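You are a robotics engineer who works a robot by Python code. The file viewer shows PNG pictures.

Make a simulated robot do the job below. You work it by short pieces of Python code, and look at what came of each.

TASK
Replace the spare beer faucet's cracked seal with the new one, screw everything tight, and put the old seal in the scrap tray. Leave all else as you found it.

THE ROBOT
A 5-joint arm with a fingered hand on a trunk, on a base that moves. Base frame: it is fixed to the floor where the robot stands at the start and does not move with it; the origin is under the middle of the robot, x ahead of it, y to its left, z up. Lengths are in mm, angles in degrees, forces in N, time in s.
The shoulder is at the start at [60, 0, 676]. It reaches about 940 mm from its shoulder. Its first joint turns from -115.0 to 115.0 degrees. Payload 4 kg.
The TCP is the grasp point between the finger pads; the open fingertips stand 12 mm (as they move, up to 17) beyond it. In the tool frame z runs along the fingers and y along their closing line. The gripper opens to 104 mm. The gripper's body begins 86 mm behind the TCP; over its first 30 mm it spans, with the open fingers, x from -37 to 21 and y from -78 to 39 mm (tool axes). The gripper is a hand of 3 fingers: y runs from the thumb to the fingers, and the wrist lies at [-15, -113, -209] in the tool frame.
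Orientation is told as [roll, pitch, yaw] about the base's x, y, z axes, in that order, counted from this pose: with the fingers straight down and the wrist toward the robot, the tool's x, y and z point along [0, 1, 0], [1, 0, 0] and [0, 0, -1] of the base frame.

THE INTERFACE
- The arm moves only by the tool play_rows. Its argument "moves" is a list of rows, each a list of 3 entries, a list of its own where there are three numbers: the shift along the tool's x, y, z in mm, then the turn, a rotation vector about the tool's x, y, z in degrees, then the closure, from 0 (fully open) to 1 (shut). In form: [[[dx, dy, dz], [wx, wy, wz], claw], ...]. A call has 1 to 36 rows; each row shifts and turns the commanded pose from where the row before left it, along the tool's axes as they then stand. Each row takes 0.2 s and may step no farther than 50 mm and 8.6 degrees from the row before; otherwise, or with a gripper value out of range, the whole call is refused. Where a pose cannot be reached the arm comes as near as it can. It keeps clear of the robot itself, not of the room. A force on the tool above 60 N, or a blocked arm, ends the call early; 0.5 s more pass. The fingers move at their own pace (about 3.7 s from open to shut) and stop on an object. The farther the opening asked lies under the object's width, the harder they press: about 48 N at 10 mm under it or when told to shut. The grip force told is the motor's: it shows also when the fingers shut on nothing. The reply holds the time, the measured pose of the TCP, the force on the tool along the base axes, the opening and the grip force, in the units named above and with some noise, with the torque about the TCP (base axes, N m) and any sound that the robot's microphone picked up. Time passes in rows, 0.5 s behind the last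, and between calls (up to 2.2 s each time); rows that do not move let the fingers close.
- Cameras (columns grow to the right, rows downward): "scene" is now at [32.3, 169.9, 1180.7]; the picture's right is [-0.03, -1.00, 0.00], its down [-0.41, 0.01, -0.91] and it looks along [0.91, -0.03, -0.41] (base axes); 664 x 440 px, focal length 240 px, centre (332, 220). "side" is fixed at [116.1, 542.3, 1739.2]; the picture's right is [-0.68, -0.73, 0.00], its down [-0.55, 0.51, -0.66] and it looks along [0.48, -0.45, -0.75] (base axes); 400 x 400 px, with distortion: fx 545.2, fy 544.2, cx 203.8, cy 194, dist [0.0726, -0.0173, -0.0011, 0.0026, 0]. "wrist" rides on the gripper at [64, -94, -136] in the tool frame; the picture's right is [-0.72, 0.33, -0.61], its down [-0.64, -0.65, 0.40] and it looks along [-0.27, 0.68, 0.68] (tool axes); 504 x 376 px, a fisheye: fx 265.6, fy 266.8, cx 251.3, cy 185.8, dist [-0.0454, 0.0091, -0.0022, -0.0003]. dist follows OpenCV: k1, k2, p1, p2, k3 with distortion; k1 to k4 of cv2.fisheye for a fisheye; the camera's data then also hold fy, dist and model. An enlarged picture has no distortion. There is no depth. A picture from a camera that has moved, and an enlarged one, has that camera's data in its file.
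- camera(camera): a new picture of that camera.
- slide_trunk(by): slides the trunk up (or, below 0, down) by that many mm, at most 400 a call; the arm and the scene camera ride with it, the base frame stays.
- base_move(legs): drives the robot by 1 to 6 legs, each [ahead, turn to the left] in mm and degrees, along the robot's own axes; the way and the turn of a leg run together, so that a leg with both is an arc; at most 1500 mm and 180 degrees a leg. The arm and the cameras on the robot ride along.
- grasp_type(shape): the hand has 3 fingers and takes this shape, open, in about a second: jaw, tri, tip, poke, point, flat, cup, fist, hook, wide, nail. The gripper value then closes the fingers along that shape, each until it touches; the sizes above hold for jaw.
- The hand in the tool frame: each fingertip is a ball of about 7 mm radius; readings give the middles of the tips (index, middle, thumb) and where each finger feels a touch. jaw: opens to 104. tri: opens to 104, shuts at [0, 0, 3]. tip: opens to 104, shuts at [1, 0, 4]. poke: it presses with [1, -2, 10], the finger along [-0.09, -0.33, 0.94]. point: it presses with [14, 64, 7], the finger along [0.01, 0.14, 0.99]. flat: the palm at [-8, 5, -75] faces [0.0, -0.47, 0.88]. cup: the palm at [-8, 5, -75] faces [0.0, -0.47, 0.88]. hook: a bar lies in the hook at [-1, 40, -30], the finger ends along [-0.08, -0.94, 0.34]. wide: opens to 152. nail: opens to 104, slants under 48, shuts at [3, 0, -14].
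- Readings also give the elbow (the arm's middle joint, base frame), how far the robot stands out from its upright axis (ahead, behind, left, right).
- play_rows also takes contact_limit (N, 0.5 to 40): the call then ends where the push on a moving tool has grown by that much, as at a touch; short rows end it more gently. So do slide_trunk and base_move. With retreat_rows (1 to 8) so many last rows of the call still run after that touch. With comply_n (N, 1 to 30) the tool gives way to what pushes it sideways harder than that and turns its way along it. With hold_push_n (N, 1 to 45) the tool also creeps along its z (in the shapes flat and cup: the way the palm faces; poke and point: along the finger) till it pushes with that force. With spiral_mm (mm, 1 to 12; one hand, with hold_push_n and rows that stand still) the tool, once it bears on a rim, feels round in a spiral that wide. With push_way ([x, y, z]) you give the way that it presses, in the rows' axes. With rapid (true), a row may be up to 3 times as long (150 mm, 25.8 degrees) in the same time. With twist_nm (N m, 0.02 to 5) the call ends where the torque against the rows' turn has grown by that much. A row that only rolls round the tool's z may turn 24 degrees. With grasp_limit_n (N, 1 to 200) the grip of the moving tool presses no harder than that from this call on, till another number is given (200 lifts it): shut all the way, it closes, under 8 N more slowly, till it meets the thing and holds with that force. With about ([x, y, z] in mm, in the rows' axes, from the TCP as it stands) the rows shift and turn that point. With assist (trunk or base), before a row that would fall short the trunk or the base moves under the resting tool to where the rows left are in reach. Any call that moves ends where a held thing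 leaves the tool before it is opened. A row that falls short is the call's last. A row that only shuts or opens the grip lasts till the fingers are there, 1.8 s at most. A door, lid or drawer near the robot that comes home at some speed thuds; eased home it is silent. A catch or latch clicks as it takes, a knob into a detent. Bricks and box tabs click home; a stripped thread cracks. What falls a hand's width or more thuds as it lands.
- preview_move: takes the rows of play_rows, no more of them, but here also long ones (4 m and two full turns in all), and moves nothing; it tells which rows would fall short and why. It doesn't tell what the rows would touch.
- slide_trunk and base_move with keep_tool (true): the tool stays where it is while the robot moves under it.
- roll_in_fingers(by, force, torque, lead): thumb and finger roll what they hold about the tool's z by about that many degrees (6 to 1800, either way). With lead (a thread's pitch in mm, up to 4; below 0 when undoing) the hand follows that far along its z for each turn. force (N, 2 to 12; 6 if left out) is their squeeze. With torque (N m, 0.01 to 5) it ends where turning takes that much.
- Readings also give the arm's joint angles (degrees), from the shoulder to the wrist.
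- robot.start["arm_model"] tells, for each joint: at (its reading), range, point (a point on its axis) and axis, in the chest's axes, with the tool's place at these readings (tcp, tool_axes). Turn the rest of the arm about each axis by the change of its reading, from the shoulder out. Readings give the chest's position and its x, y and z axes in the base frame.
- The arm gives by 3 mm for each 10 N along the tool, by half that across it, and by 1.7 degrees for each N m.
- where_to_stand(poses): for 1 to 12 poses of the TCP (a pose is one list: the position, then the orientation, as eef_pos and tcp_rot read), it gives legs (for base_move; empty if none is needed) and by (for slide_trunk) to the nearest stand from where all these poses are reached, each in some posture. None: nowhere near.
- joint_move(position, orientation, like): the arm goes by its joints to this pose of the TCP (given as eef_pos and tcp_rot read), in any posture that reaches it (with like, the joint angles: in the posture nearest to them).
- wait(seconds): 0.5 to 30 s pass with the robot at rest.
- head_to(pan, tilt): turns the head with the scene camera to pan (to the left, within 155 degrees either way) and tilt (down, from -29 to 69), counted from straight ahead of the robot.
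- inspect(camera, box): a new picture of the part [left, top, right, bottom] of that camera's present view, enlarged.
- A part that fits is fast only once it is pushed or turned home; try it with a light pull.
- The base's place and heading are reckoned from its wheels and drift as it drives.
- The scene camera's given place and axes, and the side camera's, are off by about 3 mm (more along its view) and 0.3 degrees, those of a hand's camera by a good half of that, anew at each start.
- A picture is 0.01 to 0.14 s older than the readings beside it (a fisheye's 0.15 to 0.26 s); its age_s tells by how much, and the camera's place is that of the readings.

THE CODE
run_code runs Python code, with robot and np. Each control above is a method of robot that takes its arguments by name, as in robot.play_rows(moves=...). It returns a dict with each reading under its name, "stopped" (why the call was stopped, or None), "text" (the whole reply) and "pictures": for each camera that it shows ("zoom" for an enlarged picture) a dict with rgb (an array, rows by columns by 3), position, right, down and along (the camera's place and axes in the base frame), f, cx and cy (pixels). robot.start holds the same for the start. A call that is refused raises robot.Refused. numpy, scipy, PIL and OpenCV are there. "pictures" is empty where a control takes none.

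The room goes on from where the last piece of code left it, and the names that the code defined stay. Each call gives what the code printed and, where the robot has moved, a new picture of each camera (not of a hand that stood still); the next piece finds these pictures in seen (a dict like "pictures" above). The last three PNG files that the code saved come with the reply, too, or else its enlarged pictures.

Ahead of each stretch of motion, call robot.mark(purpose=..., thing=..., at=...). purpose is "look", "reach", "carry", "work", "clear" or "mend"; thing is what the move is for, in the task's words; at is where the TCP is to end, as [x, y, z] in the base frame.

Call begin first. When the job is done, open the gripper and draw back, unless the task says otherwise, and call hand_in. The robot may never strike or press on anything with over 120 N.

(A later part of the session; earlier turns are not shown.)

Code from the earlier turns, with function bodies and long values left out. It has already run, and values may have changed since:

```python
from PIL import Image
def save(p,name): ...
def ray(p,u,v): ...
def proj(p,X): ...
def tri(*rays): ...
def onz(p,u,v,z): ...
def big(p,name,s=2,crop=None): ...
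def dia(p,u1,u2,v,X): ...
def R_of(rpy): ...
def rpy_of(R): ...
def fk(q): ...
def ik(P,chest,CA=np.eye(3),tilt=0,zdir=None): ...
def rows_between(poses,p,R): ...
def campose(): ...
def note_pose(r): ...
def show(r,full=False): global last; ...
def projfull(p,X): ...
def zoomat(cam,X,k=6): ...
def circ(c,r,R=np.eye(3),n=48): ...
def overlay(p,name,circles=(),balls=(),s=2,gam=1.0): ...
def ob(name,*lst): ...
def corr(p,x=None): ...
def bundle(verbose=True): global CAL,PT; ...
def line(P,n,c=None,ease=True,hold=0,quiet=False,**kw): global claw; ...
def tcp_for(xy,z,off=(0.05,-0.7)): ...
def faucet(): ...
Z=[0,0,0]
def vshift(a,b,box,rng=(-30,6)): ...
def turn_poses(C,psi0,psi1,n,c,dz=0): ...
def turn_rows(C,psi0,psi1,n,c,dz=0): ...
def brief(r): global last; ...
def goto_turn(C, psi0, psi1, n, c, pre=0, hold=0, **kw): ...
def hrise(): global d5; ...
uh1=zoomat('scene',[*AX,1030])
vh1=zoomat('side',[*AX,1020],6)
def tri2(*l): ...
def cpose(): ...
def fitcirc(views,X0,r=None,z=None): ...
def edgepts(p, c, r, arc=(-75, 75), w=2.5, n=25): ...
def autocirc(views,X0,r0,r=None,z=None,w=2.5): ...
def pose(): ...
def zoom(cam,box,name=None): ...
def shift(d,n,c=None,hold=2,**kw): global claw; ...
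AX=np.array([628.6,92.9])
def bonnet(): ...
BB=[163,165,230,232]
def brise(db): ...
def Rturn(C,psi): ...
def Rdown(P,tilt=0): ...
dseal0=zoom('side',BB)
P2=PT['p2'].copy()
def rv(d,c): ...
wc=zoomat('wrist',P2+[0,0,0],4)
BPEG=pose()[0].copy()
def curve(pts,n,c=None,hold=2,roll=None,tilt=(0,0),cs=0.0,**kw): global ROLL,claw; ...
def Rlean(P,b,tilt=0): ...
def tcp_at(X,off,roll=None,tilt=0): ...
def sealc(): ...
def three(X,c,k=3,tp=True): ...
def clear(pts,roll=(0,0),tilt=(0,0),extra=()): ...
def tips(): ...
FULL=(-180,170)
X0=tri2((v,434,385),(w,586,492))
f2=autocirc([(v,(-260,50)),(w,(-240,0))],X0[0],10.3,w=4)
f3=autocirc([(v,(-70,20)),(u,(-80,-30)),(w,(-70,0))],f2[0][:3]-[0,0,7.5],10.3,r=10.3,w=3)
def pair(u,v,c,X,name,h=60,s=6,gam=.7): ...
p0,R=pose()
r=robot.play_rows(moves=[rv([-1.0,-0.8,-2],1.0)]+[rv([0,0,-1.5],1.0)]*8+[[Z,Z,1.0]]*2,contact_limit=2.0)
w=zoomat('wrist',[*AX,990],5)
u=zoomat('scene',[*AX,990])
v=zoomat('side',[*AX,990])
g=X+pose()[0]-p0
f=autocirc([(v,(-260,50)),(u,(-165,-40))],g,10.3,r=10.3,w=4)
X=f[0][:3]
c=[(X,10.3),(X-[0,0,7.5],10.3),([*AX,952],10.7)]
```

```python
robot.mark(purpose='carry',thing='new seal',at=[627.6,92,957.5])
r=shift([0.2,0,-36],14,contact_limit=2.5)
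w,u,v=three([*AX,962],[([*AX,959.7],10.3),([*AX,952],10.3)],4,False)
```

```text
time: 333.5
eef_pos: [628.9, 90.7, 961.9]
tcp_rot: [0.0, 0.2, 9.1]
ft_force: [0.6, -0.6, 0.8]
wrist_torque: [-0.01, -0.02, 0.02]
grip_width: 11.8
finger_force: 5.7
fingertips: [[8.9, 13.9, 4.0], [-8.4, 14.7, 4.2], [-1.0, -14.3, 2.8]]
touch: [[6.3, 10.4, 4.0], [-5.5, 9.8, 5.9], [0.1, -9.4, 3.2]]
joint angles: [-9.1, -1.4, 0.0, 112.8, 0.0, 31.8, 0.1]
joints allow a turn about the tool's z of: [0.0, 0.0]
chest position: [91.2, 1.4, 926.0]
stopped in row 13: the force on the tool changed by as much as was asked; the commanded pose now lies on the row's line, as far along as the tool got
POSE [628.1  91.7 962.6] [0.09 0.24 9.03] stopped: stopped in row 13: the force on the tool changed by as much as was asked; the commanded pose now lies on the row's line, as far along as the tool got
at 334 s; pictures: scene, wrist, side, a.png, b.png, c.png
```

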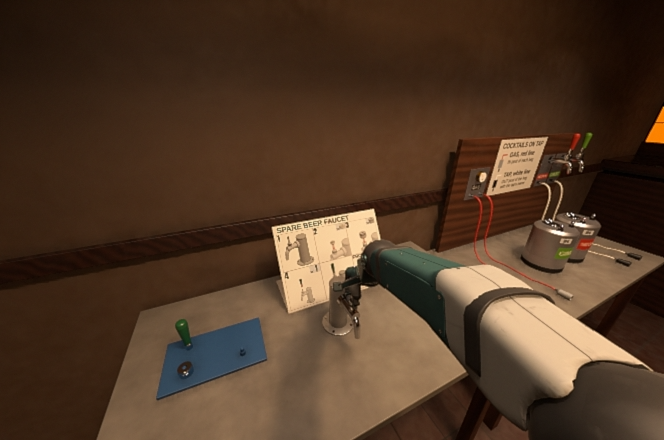

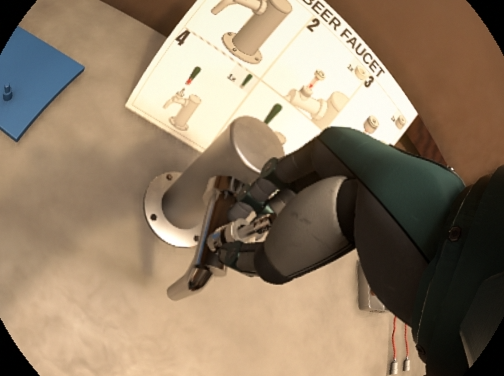

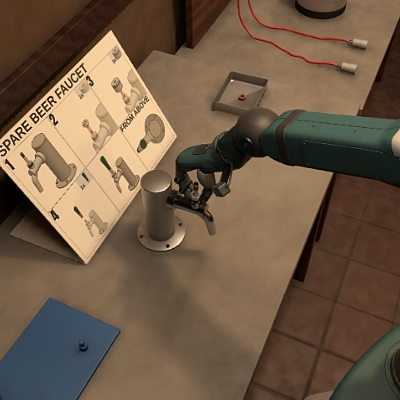

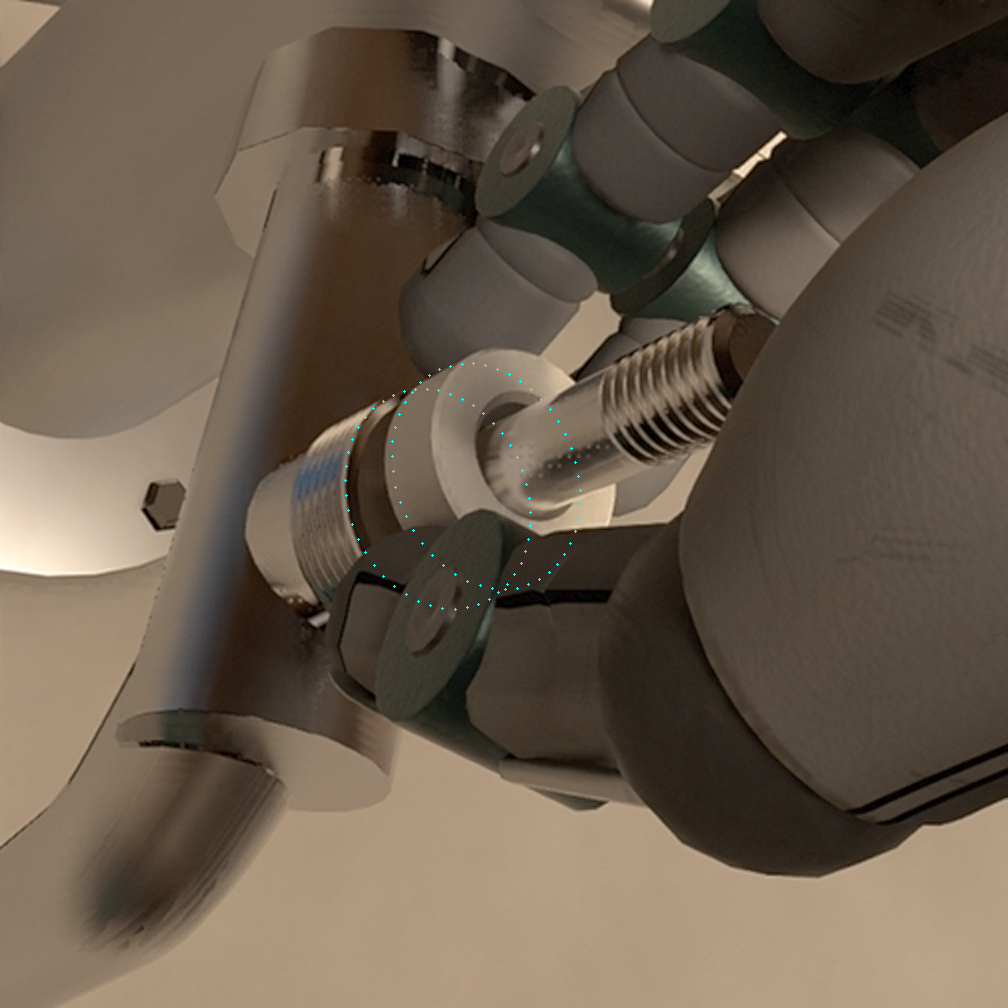

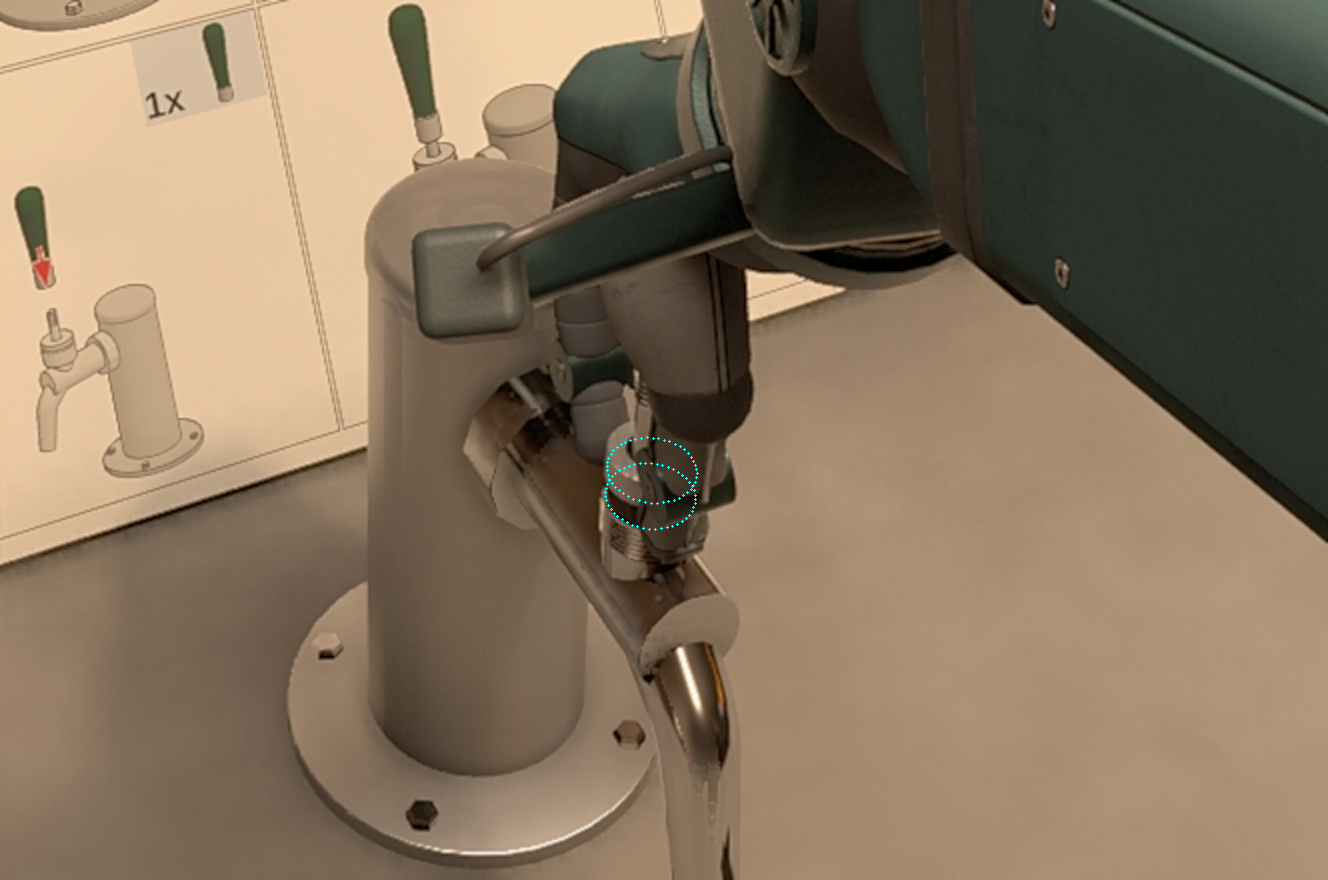

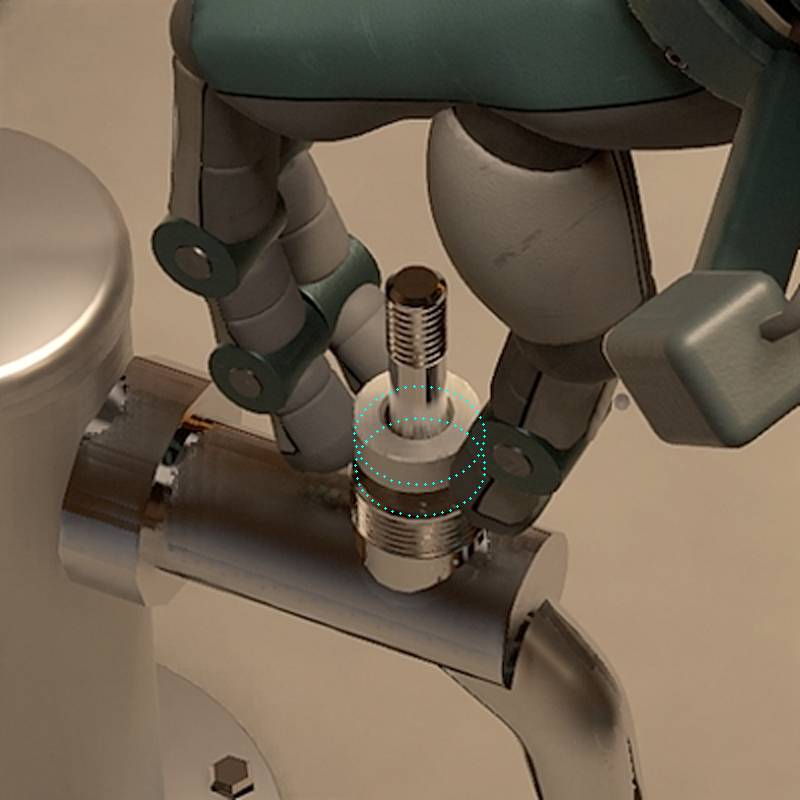

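```python
robot.mark(purpose='clear',thing='new seal',at=[628,92,1035])
R=pose()[1]
r=robot.play_rows(moves=[[Z,Z,0.71]]*2+[rv([0,0,d],0.71) for d in (5,12,20,22,14)]);claw=.71;show(r)
u=zoomat('scene',[*AX,960]);v=zoom('side',BB)
f=autocirc([(v,(-140,140)),(u,(-130,130))],[*AX,959.7],10.3,w=3);print(f)
Image.fromarray(np.hstack([dseal0['rgb'],v['rgb']])).resize((1600,800),Image.LANCZOS).save('a.png');big(u,'b.png')
```

```text
time: 336.2
eef_pos: [629.1, 92.9, 1036.3]
tcp_rot: [0.0, 0.1, 9.1]
ft_force: [0.5, 0.5, 0.8]
wrist_torque: [0.01, 0.01, -0.04]
grip_width: 31.0
finger_force: 0.0
fingertips: [[9.3, 21.5, 3.5], [-9.5, 22.1, 4.2], [-0.6, -23.1, 2.9]]
joint angles: [-9.2, -3.5, 0.0, 103.0, 0.0, 43.7, 0.2]
joints allow a turn about the tool's z of: [0.0, 0.0]
chest position: [91.1, 1.5, 926.0]
POSE [ 628.4   92.7 1036.9] [0.07 0.15 9.09] stopped: None
(array([628.23,  93.03, 960.05,  10.24]), 0.08, [25, 25])
at 336 s; pictures: scene, wrist, side, a.png, b.png
```

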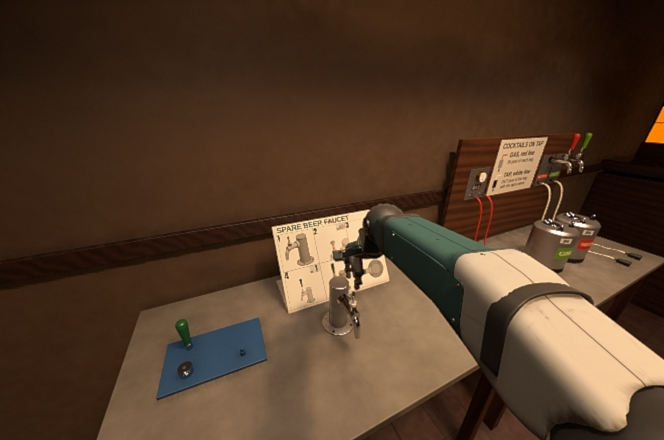

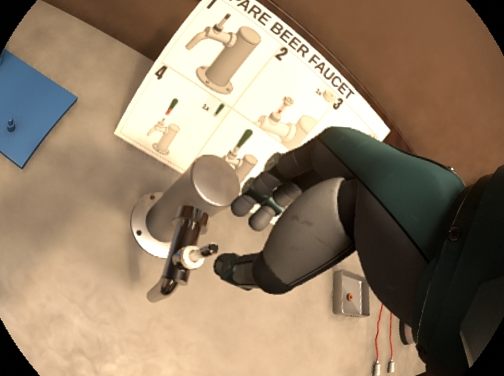

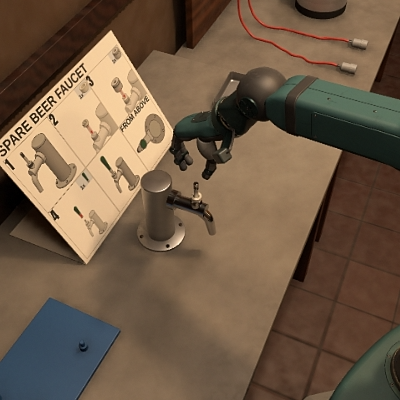

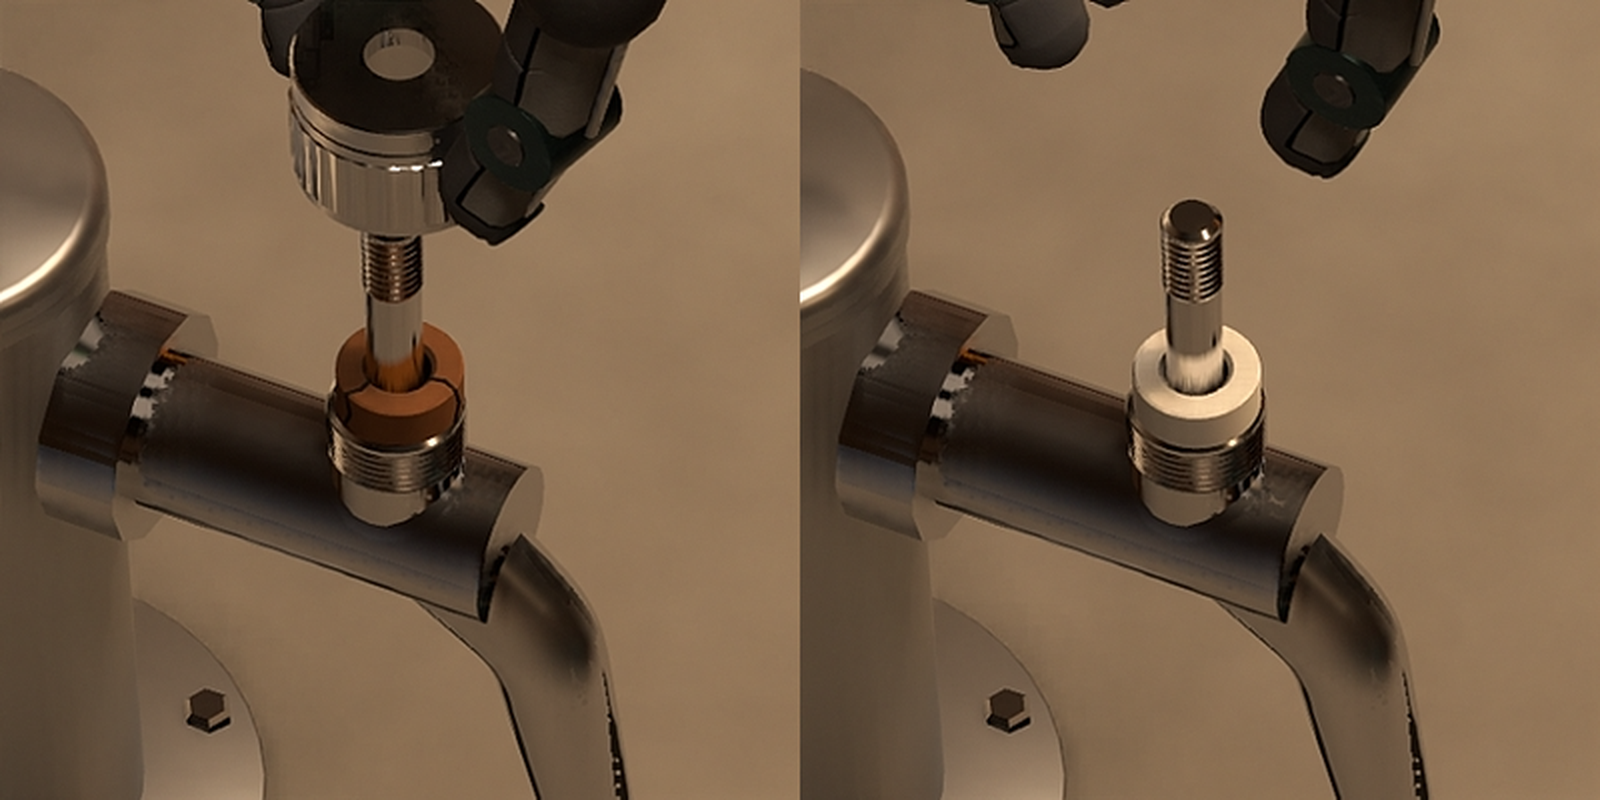

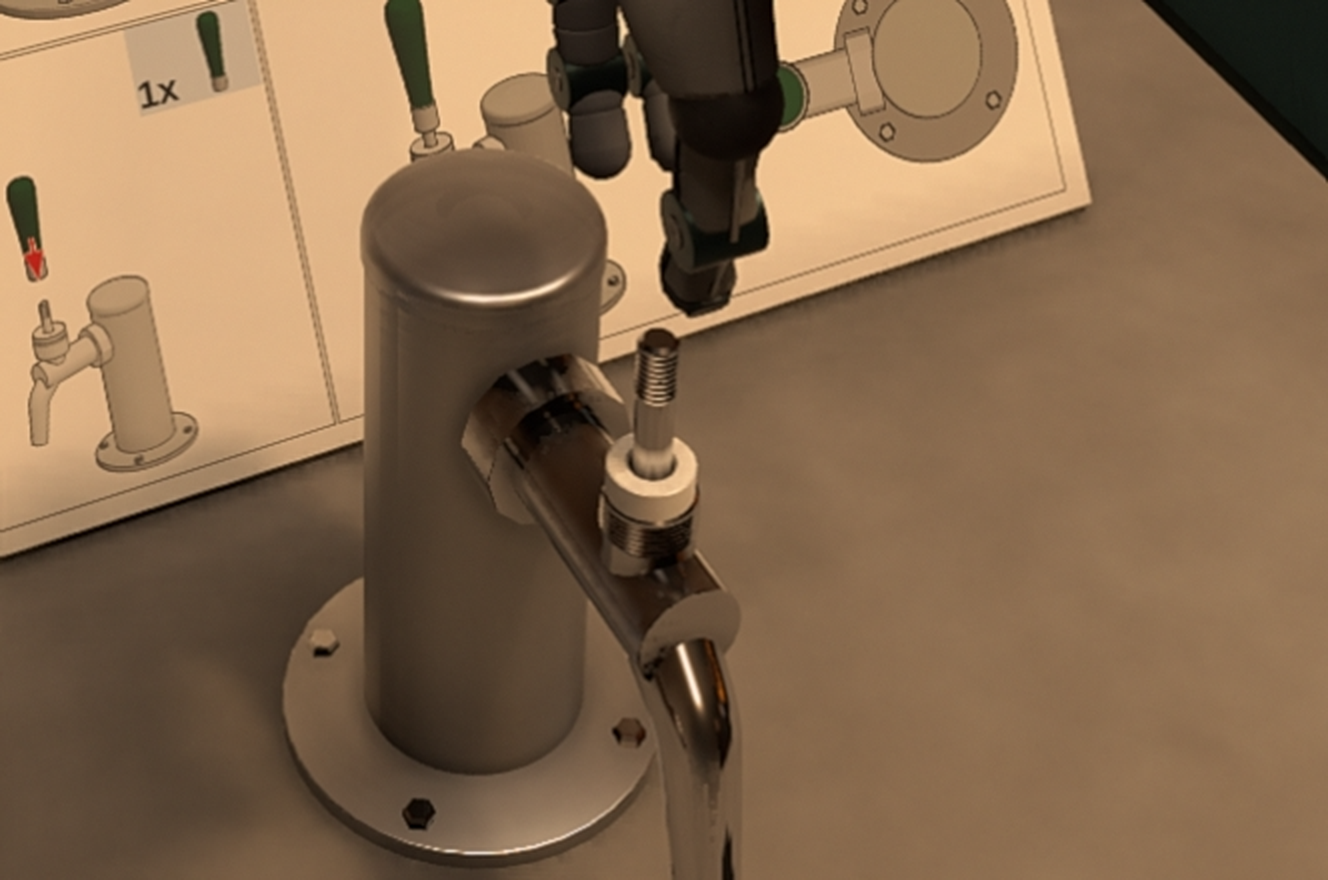

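```python
G=BPEG+[-0.5,0,25]
pts=[[600,250,1060],[G[0],G[1]-12,1020],[G[0],G[1],960],G]
print(clear(pts,roll=(0,7.3)))
robot.mark(purpose='reach',thing='bonnet nut',at=G.tolist())
ubp=zoomat('scene',P2)
r=robot.grasp_type(shape='tip');claw=0;brief(r)
r=curve(pts,20,c=0.58,roll=7.3)
BP=np.array([544.6,530.5,831.5])
w=zoomat('wrist',BP+[0,0,8],4);p,R=pose()
overlay(corr(w),'a.png',[(BP,16.2),(BP,5.3)],tips(),gam=.7);overlay(corr(ubp),'b.png',[(BP,16.2),(BP,5.3),(BP-[0,0,22.5],16.7)],gam=.7)
```

```text
{'tower': 67, 'lever': 26, 'spout': 86, 'handle': 7, 'card': 204}
t 337.1 pinch [ 627.8   92.6 1032.6] rpy [0.1 0.1 9.1] F [0.3, 0.7, -0.5] T [-0.01, 0.02, 0.01] w 92.2 0.0 None None 
time: 341.9
eef_pos: [544.1, 531.4, 848.0]
tcp_rot: [7.0, 0.0, 42.4]
ft_force: [0.8, -0.4, -0.1]
mean force: [0.34, -0.27, -0.18]
wrist_torque: [-0.02, -0.01, -0.02]
grip_width: 44.6
finger_force: 0.1
fingertips: [[-1.0, 29.5, 4.0], [-9.5, -4.7, -46.8], [0.5, -30.3, 2.8]]
joint angles: [-51.6, 32.5, 0.0, 86.6, 0.0, 23.3, 11.7]
joints allow a turn about the tool's z of: [0.0, 0.0]
chest position: [91.1, 1.6, 926.0]
POSE [543.7 531.7 847.3] [ 7.23 -0.08 42.38] stopped: None
at 342 s; pictures: scene, wrist, side, a.png, b.png
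```

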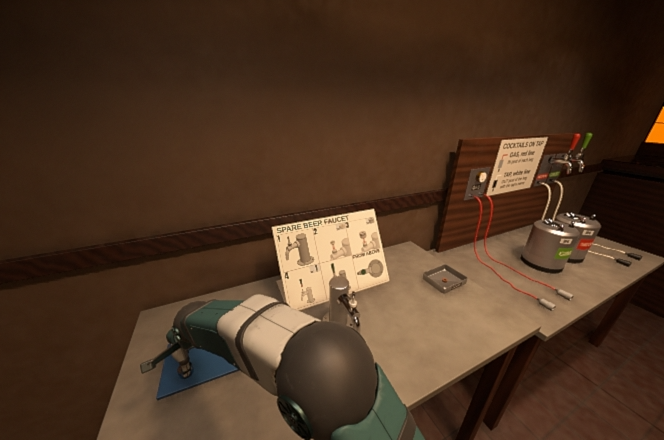

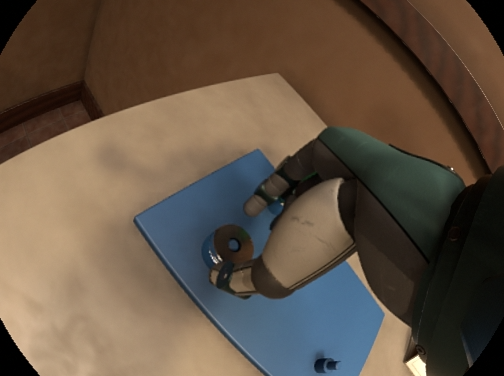

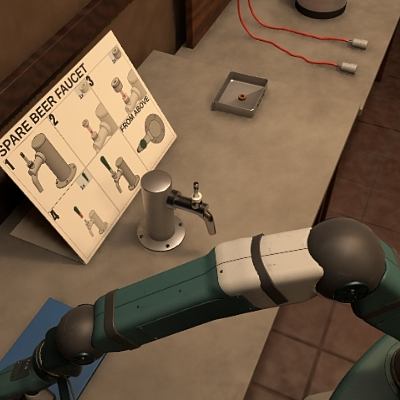

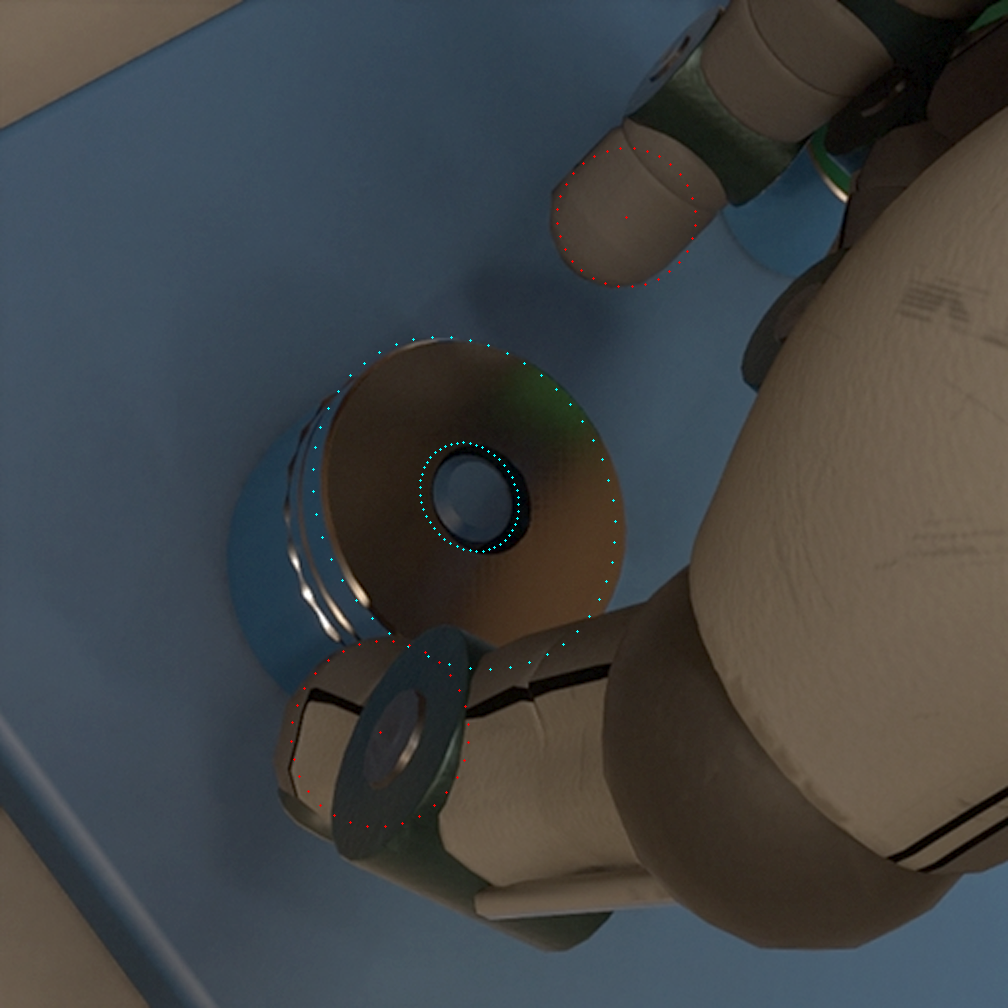

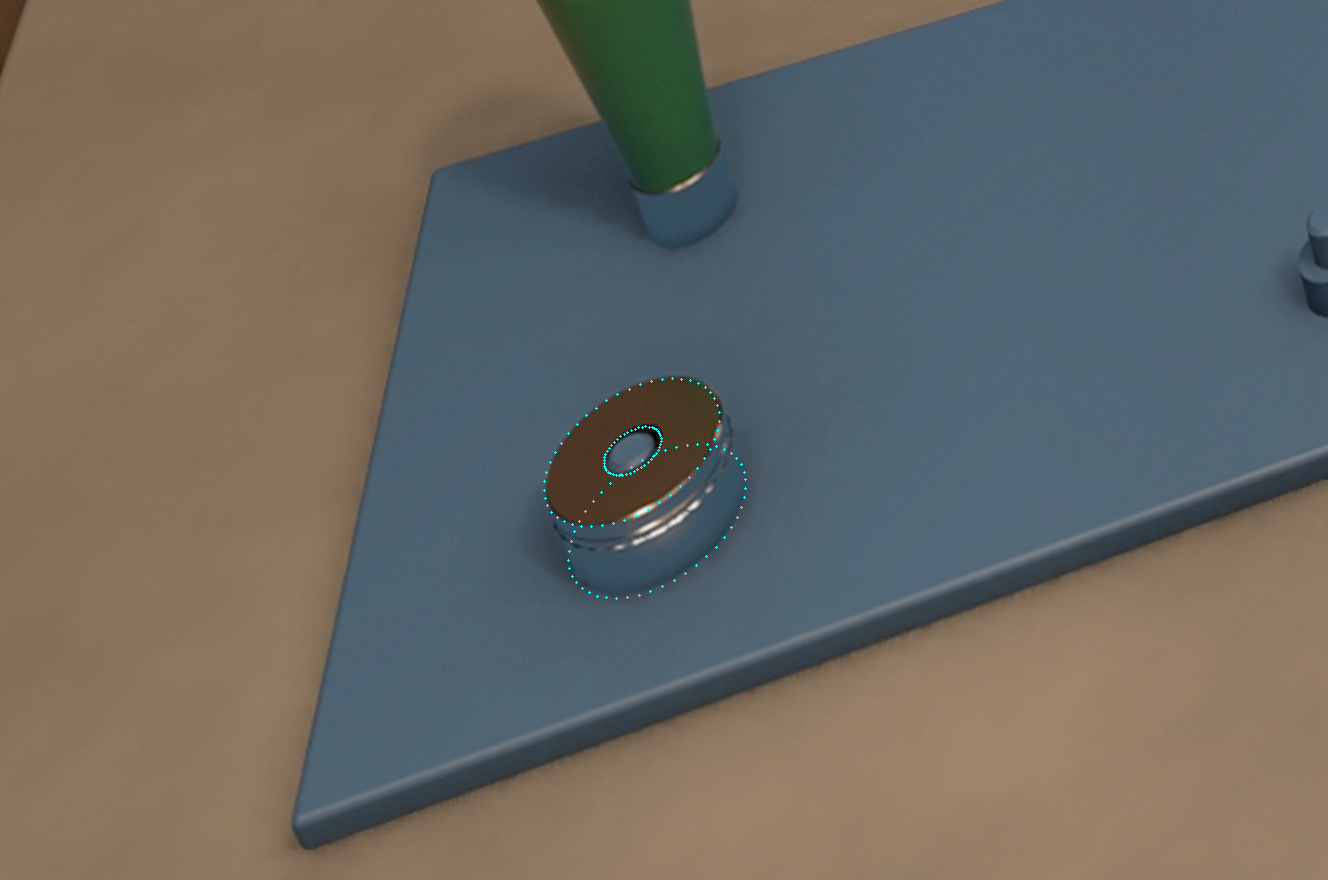

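```python
def holetool(w,u,v,zt):
    o,d=ray(corr(w),u/2,v/2);o=w['Rt'].T@(o-w['pt']);d=w['Rt'].T@d;return o+d*(zt-o[2])/d[2]
ref=holetool(wc,516,467,-7.4);print('ref',ref)
X=onz(corr(w),481/2,500/2,832.3);p,R=pose();G=X-R@ref;print(X,G,BPEG)
robot.mark(purpose='reach',thing='bonnet nut',at=G.tolist())
r=shift(G-p,5,contact_limit=4)
w=zoomat('wrist',BP,4);p,R=pose()
f=autocirc([(w,FULL)],p+R@ref,5.3,z=(p+R@ref)[2],w=7);print(f,R.T@(f[0][:3]-p))
overlay(corr(w),'a.png',[(p+R@ref,16.1),(p+R@ref,5.3)],tips(),gam=.7)
```

```text
ref [ 0.50467011 -0.64421615 -7.4       ]
[545.1 529.7 832.3] [545.29308164 530.4589122  824.89618489] [544.7923001  531.51027172 824.89164909]
time: 343.5
eef_pos: [545.3, 530.1, 824.0]
tcp_rot: [6.9, 0.0, 42.3]
ft_force: [-0.2, -0.1, 0.0]
mean force: [0.44, 0.09, -0.13]
wrist_torque: [0.0, -0.01, 0.02]
grip_width: 44.6
finger_force: 0.1
fingertips: [[-1.0, 29.5, 4.0], [-9.5, -4.7, -46.8], [0.5, -30.3, 2.8]]
joint angles: [-51.4, 34.0, 0.0, 88.0, 0.0, 20.4, 11.5]
joints allow a turn about the tool's z of: [0.0, 0.0]
chest position: [91.1, 1.6, 926.0]
POSE [545.6 529.9 824.6] [ 6.91 -0.07 42.13] stopped: None
(array([545.39, 530.42, 832.05,   5.18]), 0.133, [22]) [ 1.43294173  0.25205905 -7.28888123]
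at 344 s; pictures: scene, wrist, side, a.png
```

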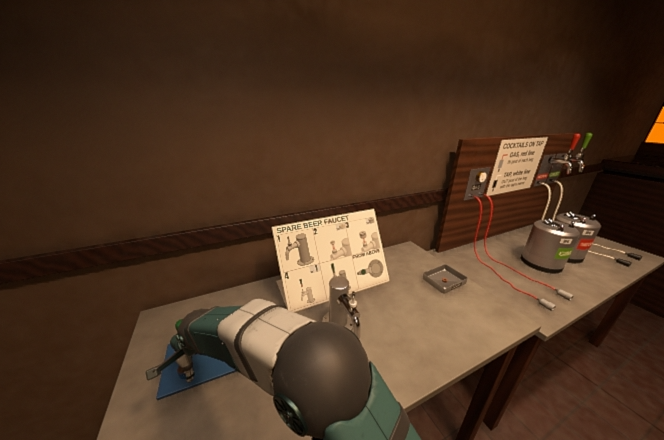

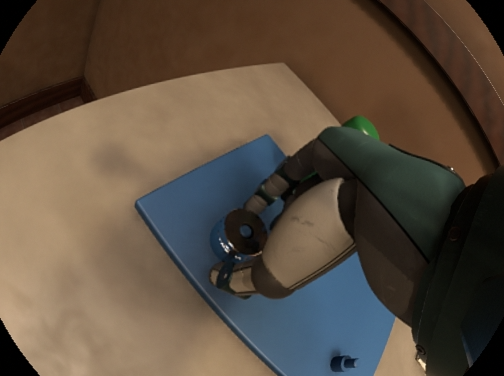

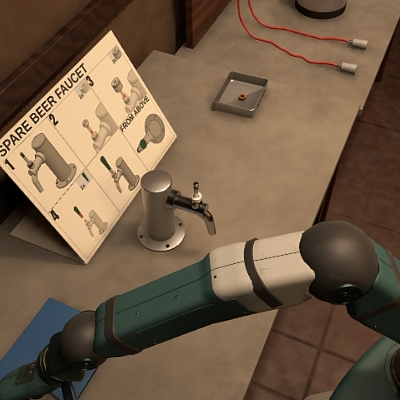

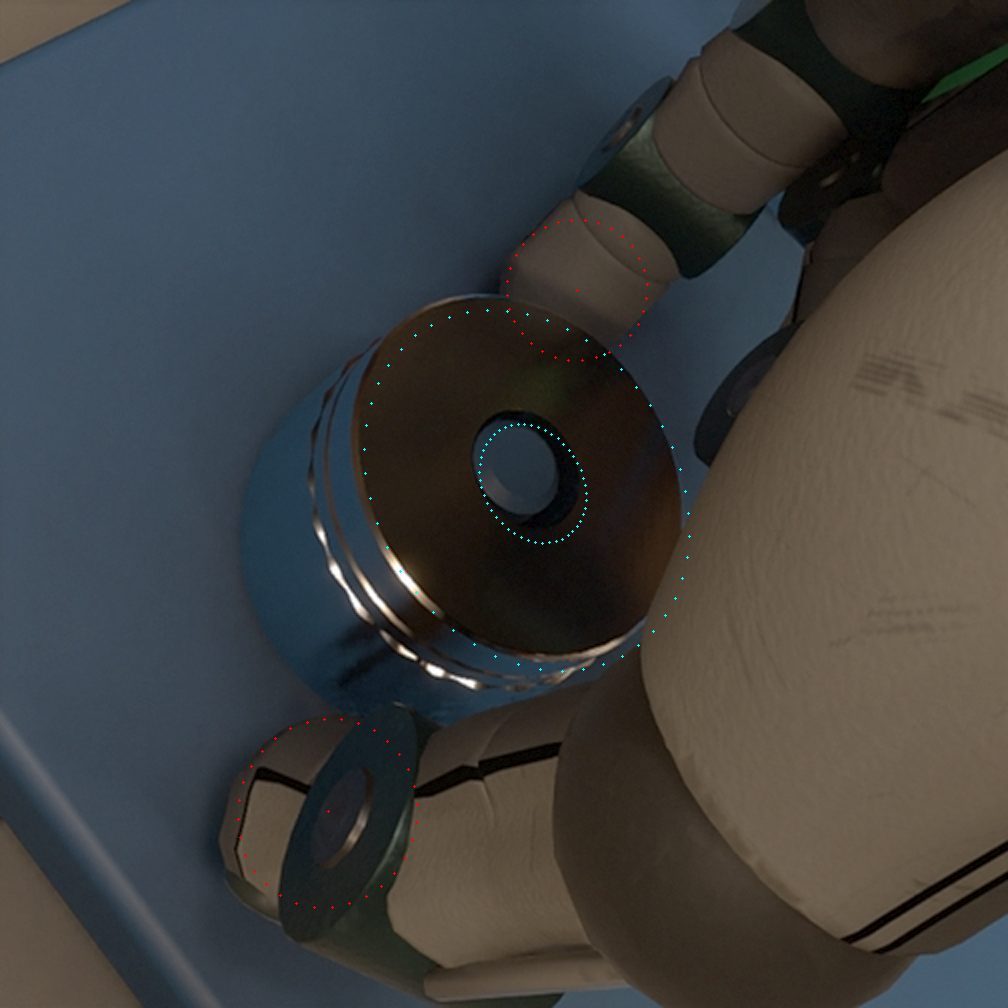

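```python
robot.mark(purpose='reach',thing='bonnet nut',at=p.tolist())
r=robot.play_rows(moves=[[Z,Z,1.0]]*5,grasp_limit_n=11);claw=1.0;show(r)
p,R=pose();T=r['touch'];F=R.T@np.array(r['mean force']);print('tool force',F)
if T[0] and T[2] and abs(T[0][0]+T[2][0])/2<1.2 and abs(F[0])<0.7:
    robot.mark(purpose='carry',thing='bonnet nut',at=(p+[0,0,15]).tolist())
    w0=zoom('wrist',[198,205,282,268])
    r=shift([0,0,15],4,contact_limit=4)
    w=zoom('wrist',[198,205,282,268])
    Image.fromarray(np.hstack([w0['rgb'],w['rgb']])).resize((1512,756)).save('a.png')
```

```text
time: 345.9
eef_pos: [545.2, 530.2, 824.1]
tcp_rot: [6.9, -0.1, 42.3]
ft_force: [-0.9, -0.2, -0.5]
mean force: [-0.27, -0.08, -0.07]
wrist_torque: [0.0, 0.01, -0.04]
grip_width: 30.0
finger_force: 11.4
fingertips: [[0.1, 21.5, 3.3], [-8.6, -3.0, -57.9], [0.7, -21.4, 3.4]]
touch: [[0.0, 15.9, 3.1], -, [-0.2, -15.4, 2.9]]
joint angles: [-51.4, 34.0, 0.0, 88.0, 0.0, 20.4, 11.5]
joints allow a turn about the tool's z of: [0.0, 0.0]
chest position: [91.1, 1.6, 926.0]
POSE [545.5 529.9 824.7] [ 6.91 -0.1  42.14] stopped: None
tool force [ 0.11259322 -0.25399514  0.08372116]
time: 347.4
eef_pos: [545.7, 530.4, 839.7]
tcp_rot: [6.9, -0.1, 42.3]
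ft_force: [0.2, 0.6, -0.4]
mean force: [-0.08, -0.05, -0.39]
wrist_torque: [0.0, -0.02, -0.02]
grip_width: 28.7
finger_force: 11.3
fingertips: [[0.1, 21.5, 3.3], [-8.1, -1.5, -59.3], [-1.0, -21.0, 2.9]]
touch: [[-0.7, 17.6, 2.4], -, [-0.2, -15.0, 3.2]]
joint angles: [-51.4, 33.0, 0.0, 86.9, 0.0, 22.5, 11.6]
joints allow a turn about the tool's z of: [0.0, 0.0]
chest position: [91.1, 1.6, 926.0]
POSE [545.8 530.3 840.6] [ 7.02 -0.1  42.16] stopped: None
at 347 s; pictures: scene, wrist, side, a.png
```

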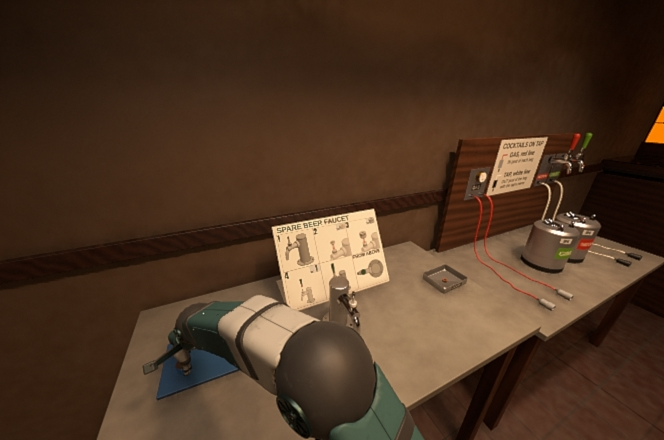

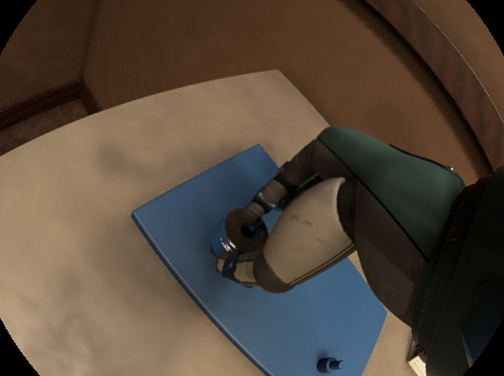

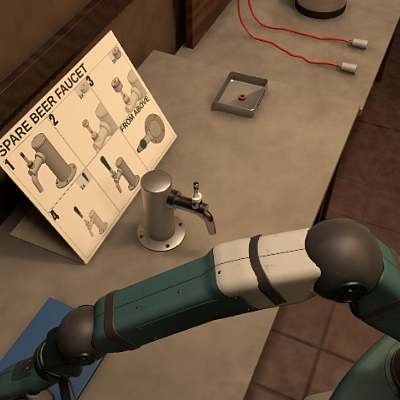

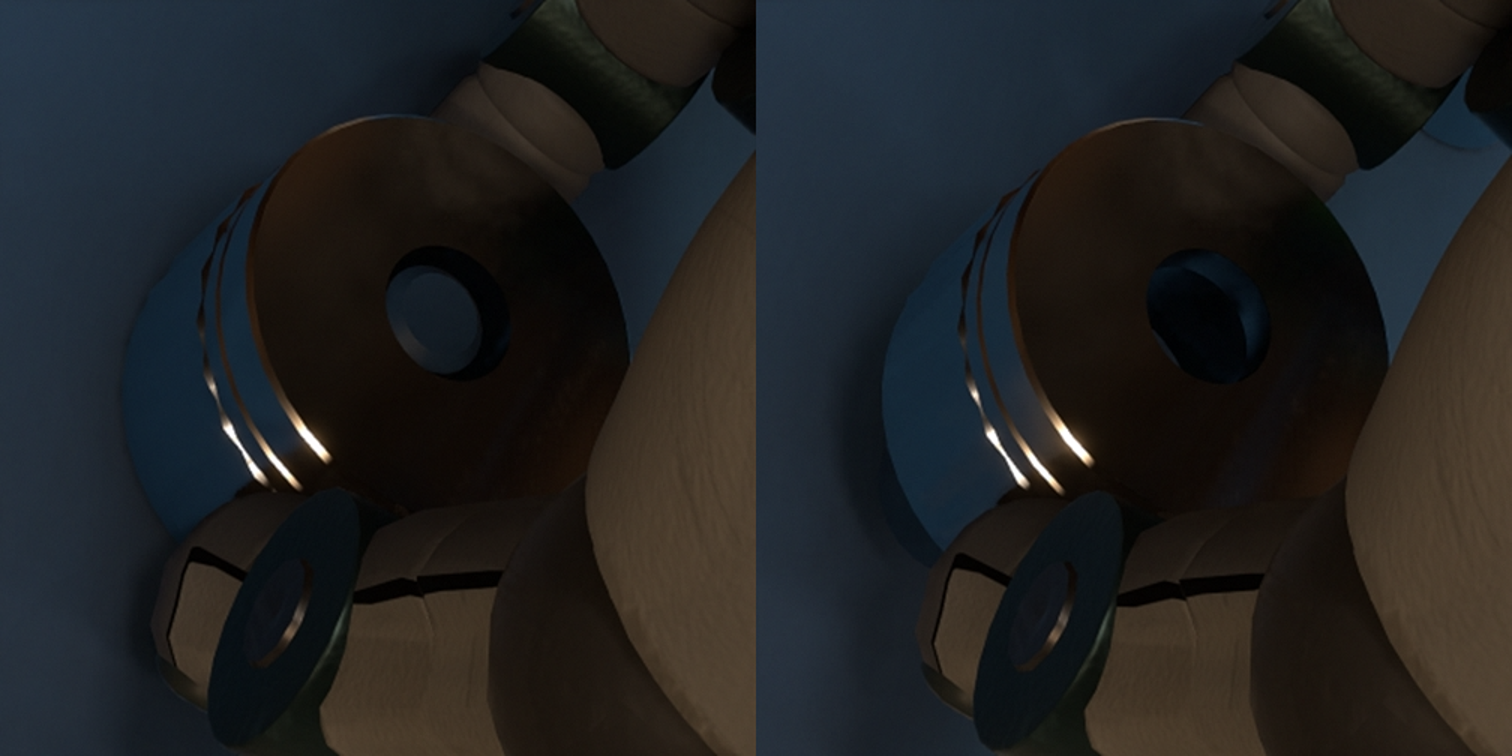

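```python
BT=np.array([1.0,0.2,-7.5]);ROLL=7.0
p,R=pose();G=tcp_at([*AX,1026],BT)
pts=[p+[0,0,90],p+[0,0,140],p+[-5,-10,220],[600,250,1100],[G[0],G[1],1090],[G[0],G[1],1060],G]
robot.mark(purpose='carry',thing='bonnet nut',at=G.tolist())
r=curve(pts,24)
def measB(g=None,show_=True):
    global u,v
    p,R=pose();g=p+R@BT if g is None else g
    u=zoomat('scene',g);v=zoomat('side',g)
    f=autocirc([(v,(-220,20)),(u,(-160,-40))],g,16.25,r=16.25,w=5);f=autocirc([(v,(-220,20)),(u,(-160,-40))],f[0][:3],16.25,r=16.25,w=1.5)
    X=f[0][:3];h=autocirc([(v,FULL)],X,5.3,z=X[2],w=3)
    print('guess',g.round(1),'top',f,'hole',h,'offset',(AX-X[:2]).round(2))
    pair(u,v,[(X,16.25),(X,5.3),(X-[0,0,22],16.7)],X-[0,0,12],'b.png',h=90,s=4);return X
X=measB()
```

```text
time: 352.7
eef_pos: [626.1, 92.1, 1018.3]
tcp_rot: [7.0, 0.4, -0.9]
ft_force: [-0.1, -0.2, -0.6]
mean force: [0.04, -0.08, -0.56]
wrist_torque: [0.04, -0.01, 0.0]
grip_width: 28.7
finger_force: 10.8
fingertips: [[0.1, 21.5, 3.3], [-8.1, -1.5, -59.3], [-1.0, -21.0, 2.9]]
touch: [[-0.5, 17.4, 3.0], -, [-1.0, -15.3, 2.6]]
joint angles: [-8.3, -4.1, 0.0, 107.0, 0.0, 40.0, 11.6]
joints allow a turn about the tool's z of: [0.0, 0.0]
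chest position: [91.2, 1.4, 926.0]
POSE [ 626.3   91.5 1018.7] [ 6.91  0.4  -0.95] stopped: None
guess [ 626.6   91.6 1026.3] top (array([ 626.6 ,   92.44, 1026.72,   16.27]), 0.133, [24, 25]) hole (array([ 626.98,   92.37, 1026.72,    5.38]), 0.043, [25]) offset [2.   0.46]
at 353 s; pictures: scene, wrist, side, b.png
```

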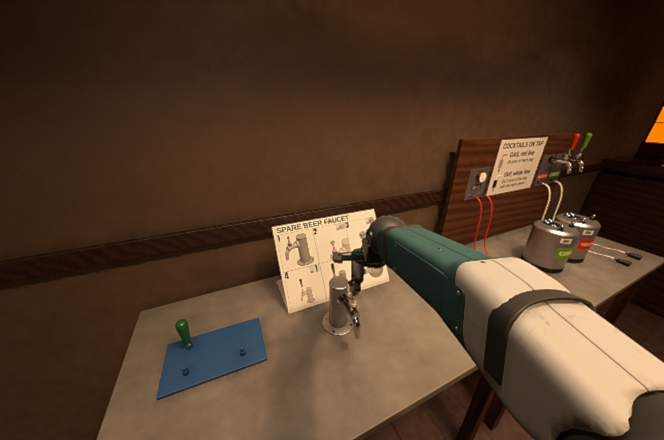

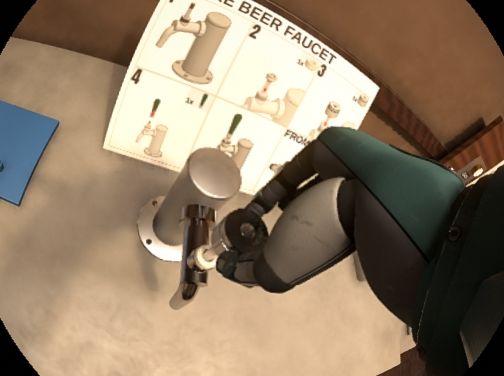

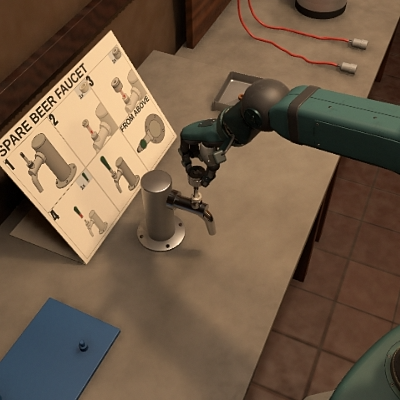

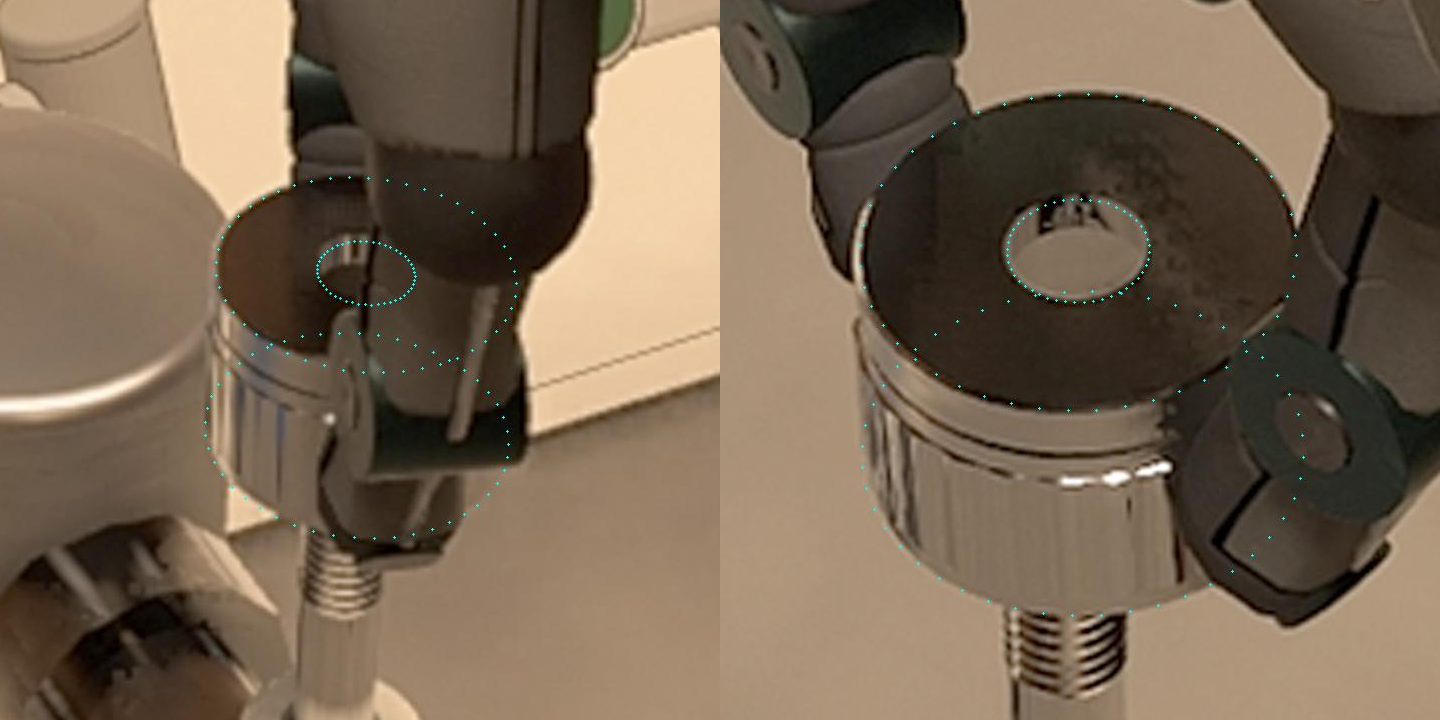

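```python
robot.mark(purpose='carry',thing='bonnet nut',at=[628,92,997])
p0=pose()[0]
r=shift([0.9,0.4,-22],6,contact_limit=2.5)
X=measB(X+pose()[0]-p0)
```

```text
time: 354.5
eef_pos: [627.8, 92.8, 996.8]
tcp_rot: [7.0, 0.4, -0.9]
ft_force: [-0.7, 0.3, -0.2]
mean force: [0.17, -0.01, -0.76]
wrist_torque: [-0.02, -0.03, 0.0]
grip_width: 28.7
finger_force: 11.0
fingertips: [[0.1, 21.5, 3.3], [-8.1, -1.5, -59.3], [-1.0, -21.0, 2.9]]
touch: [[-0.3, 16.8, 2.9], -, [-1.1, -14.1, 3.1]]
joint angles: [-8.3, -3.4, 0.0, 109.7, 0.0, 36.6, 11.6]
joints allow a turn about the tool's z of: [0.0, 0.0]
chest position: [91.1, 1.5, 926.0]
POSE [627.5  92.6 996.9] [ 6.95  0.35 -0.82] stopped: None
guess [ 627.8   93.5 1004.9] top (array([ 628.02,   92.67, 1005.47,   16.26]), 0.093, [22, 25]) hole (array([ 628.37,   92.79, 1005.47,    5.37]), 0.048, [25]) offset [0.58 0.23]
at 355 s; pictures: scene, wrist, side, b.png
```

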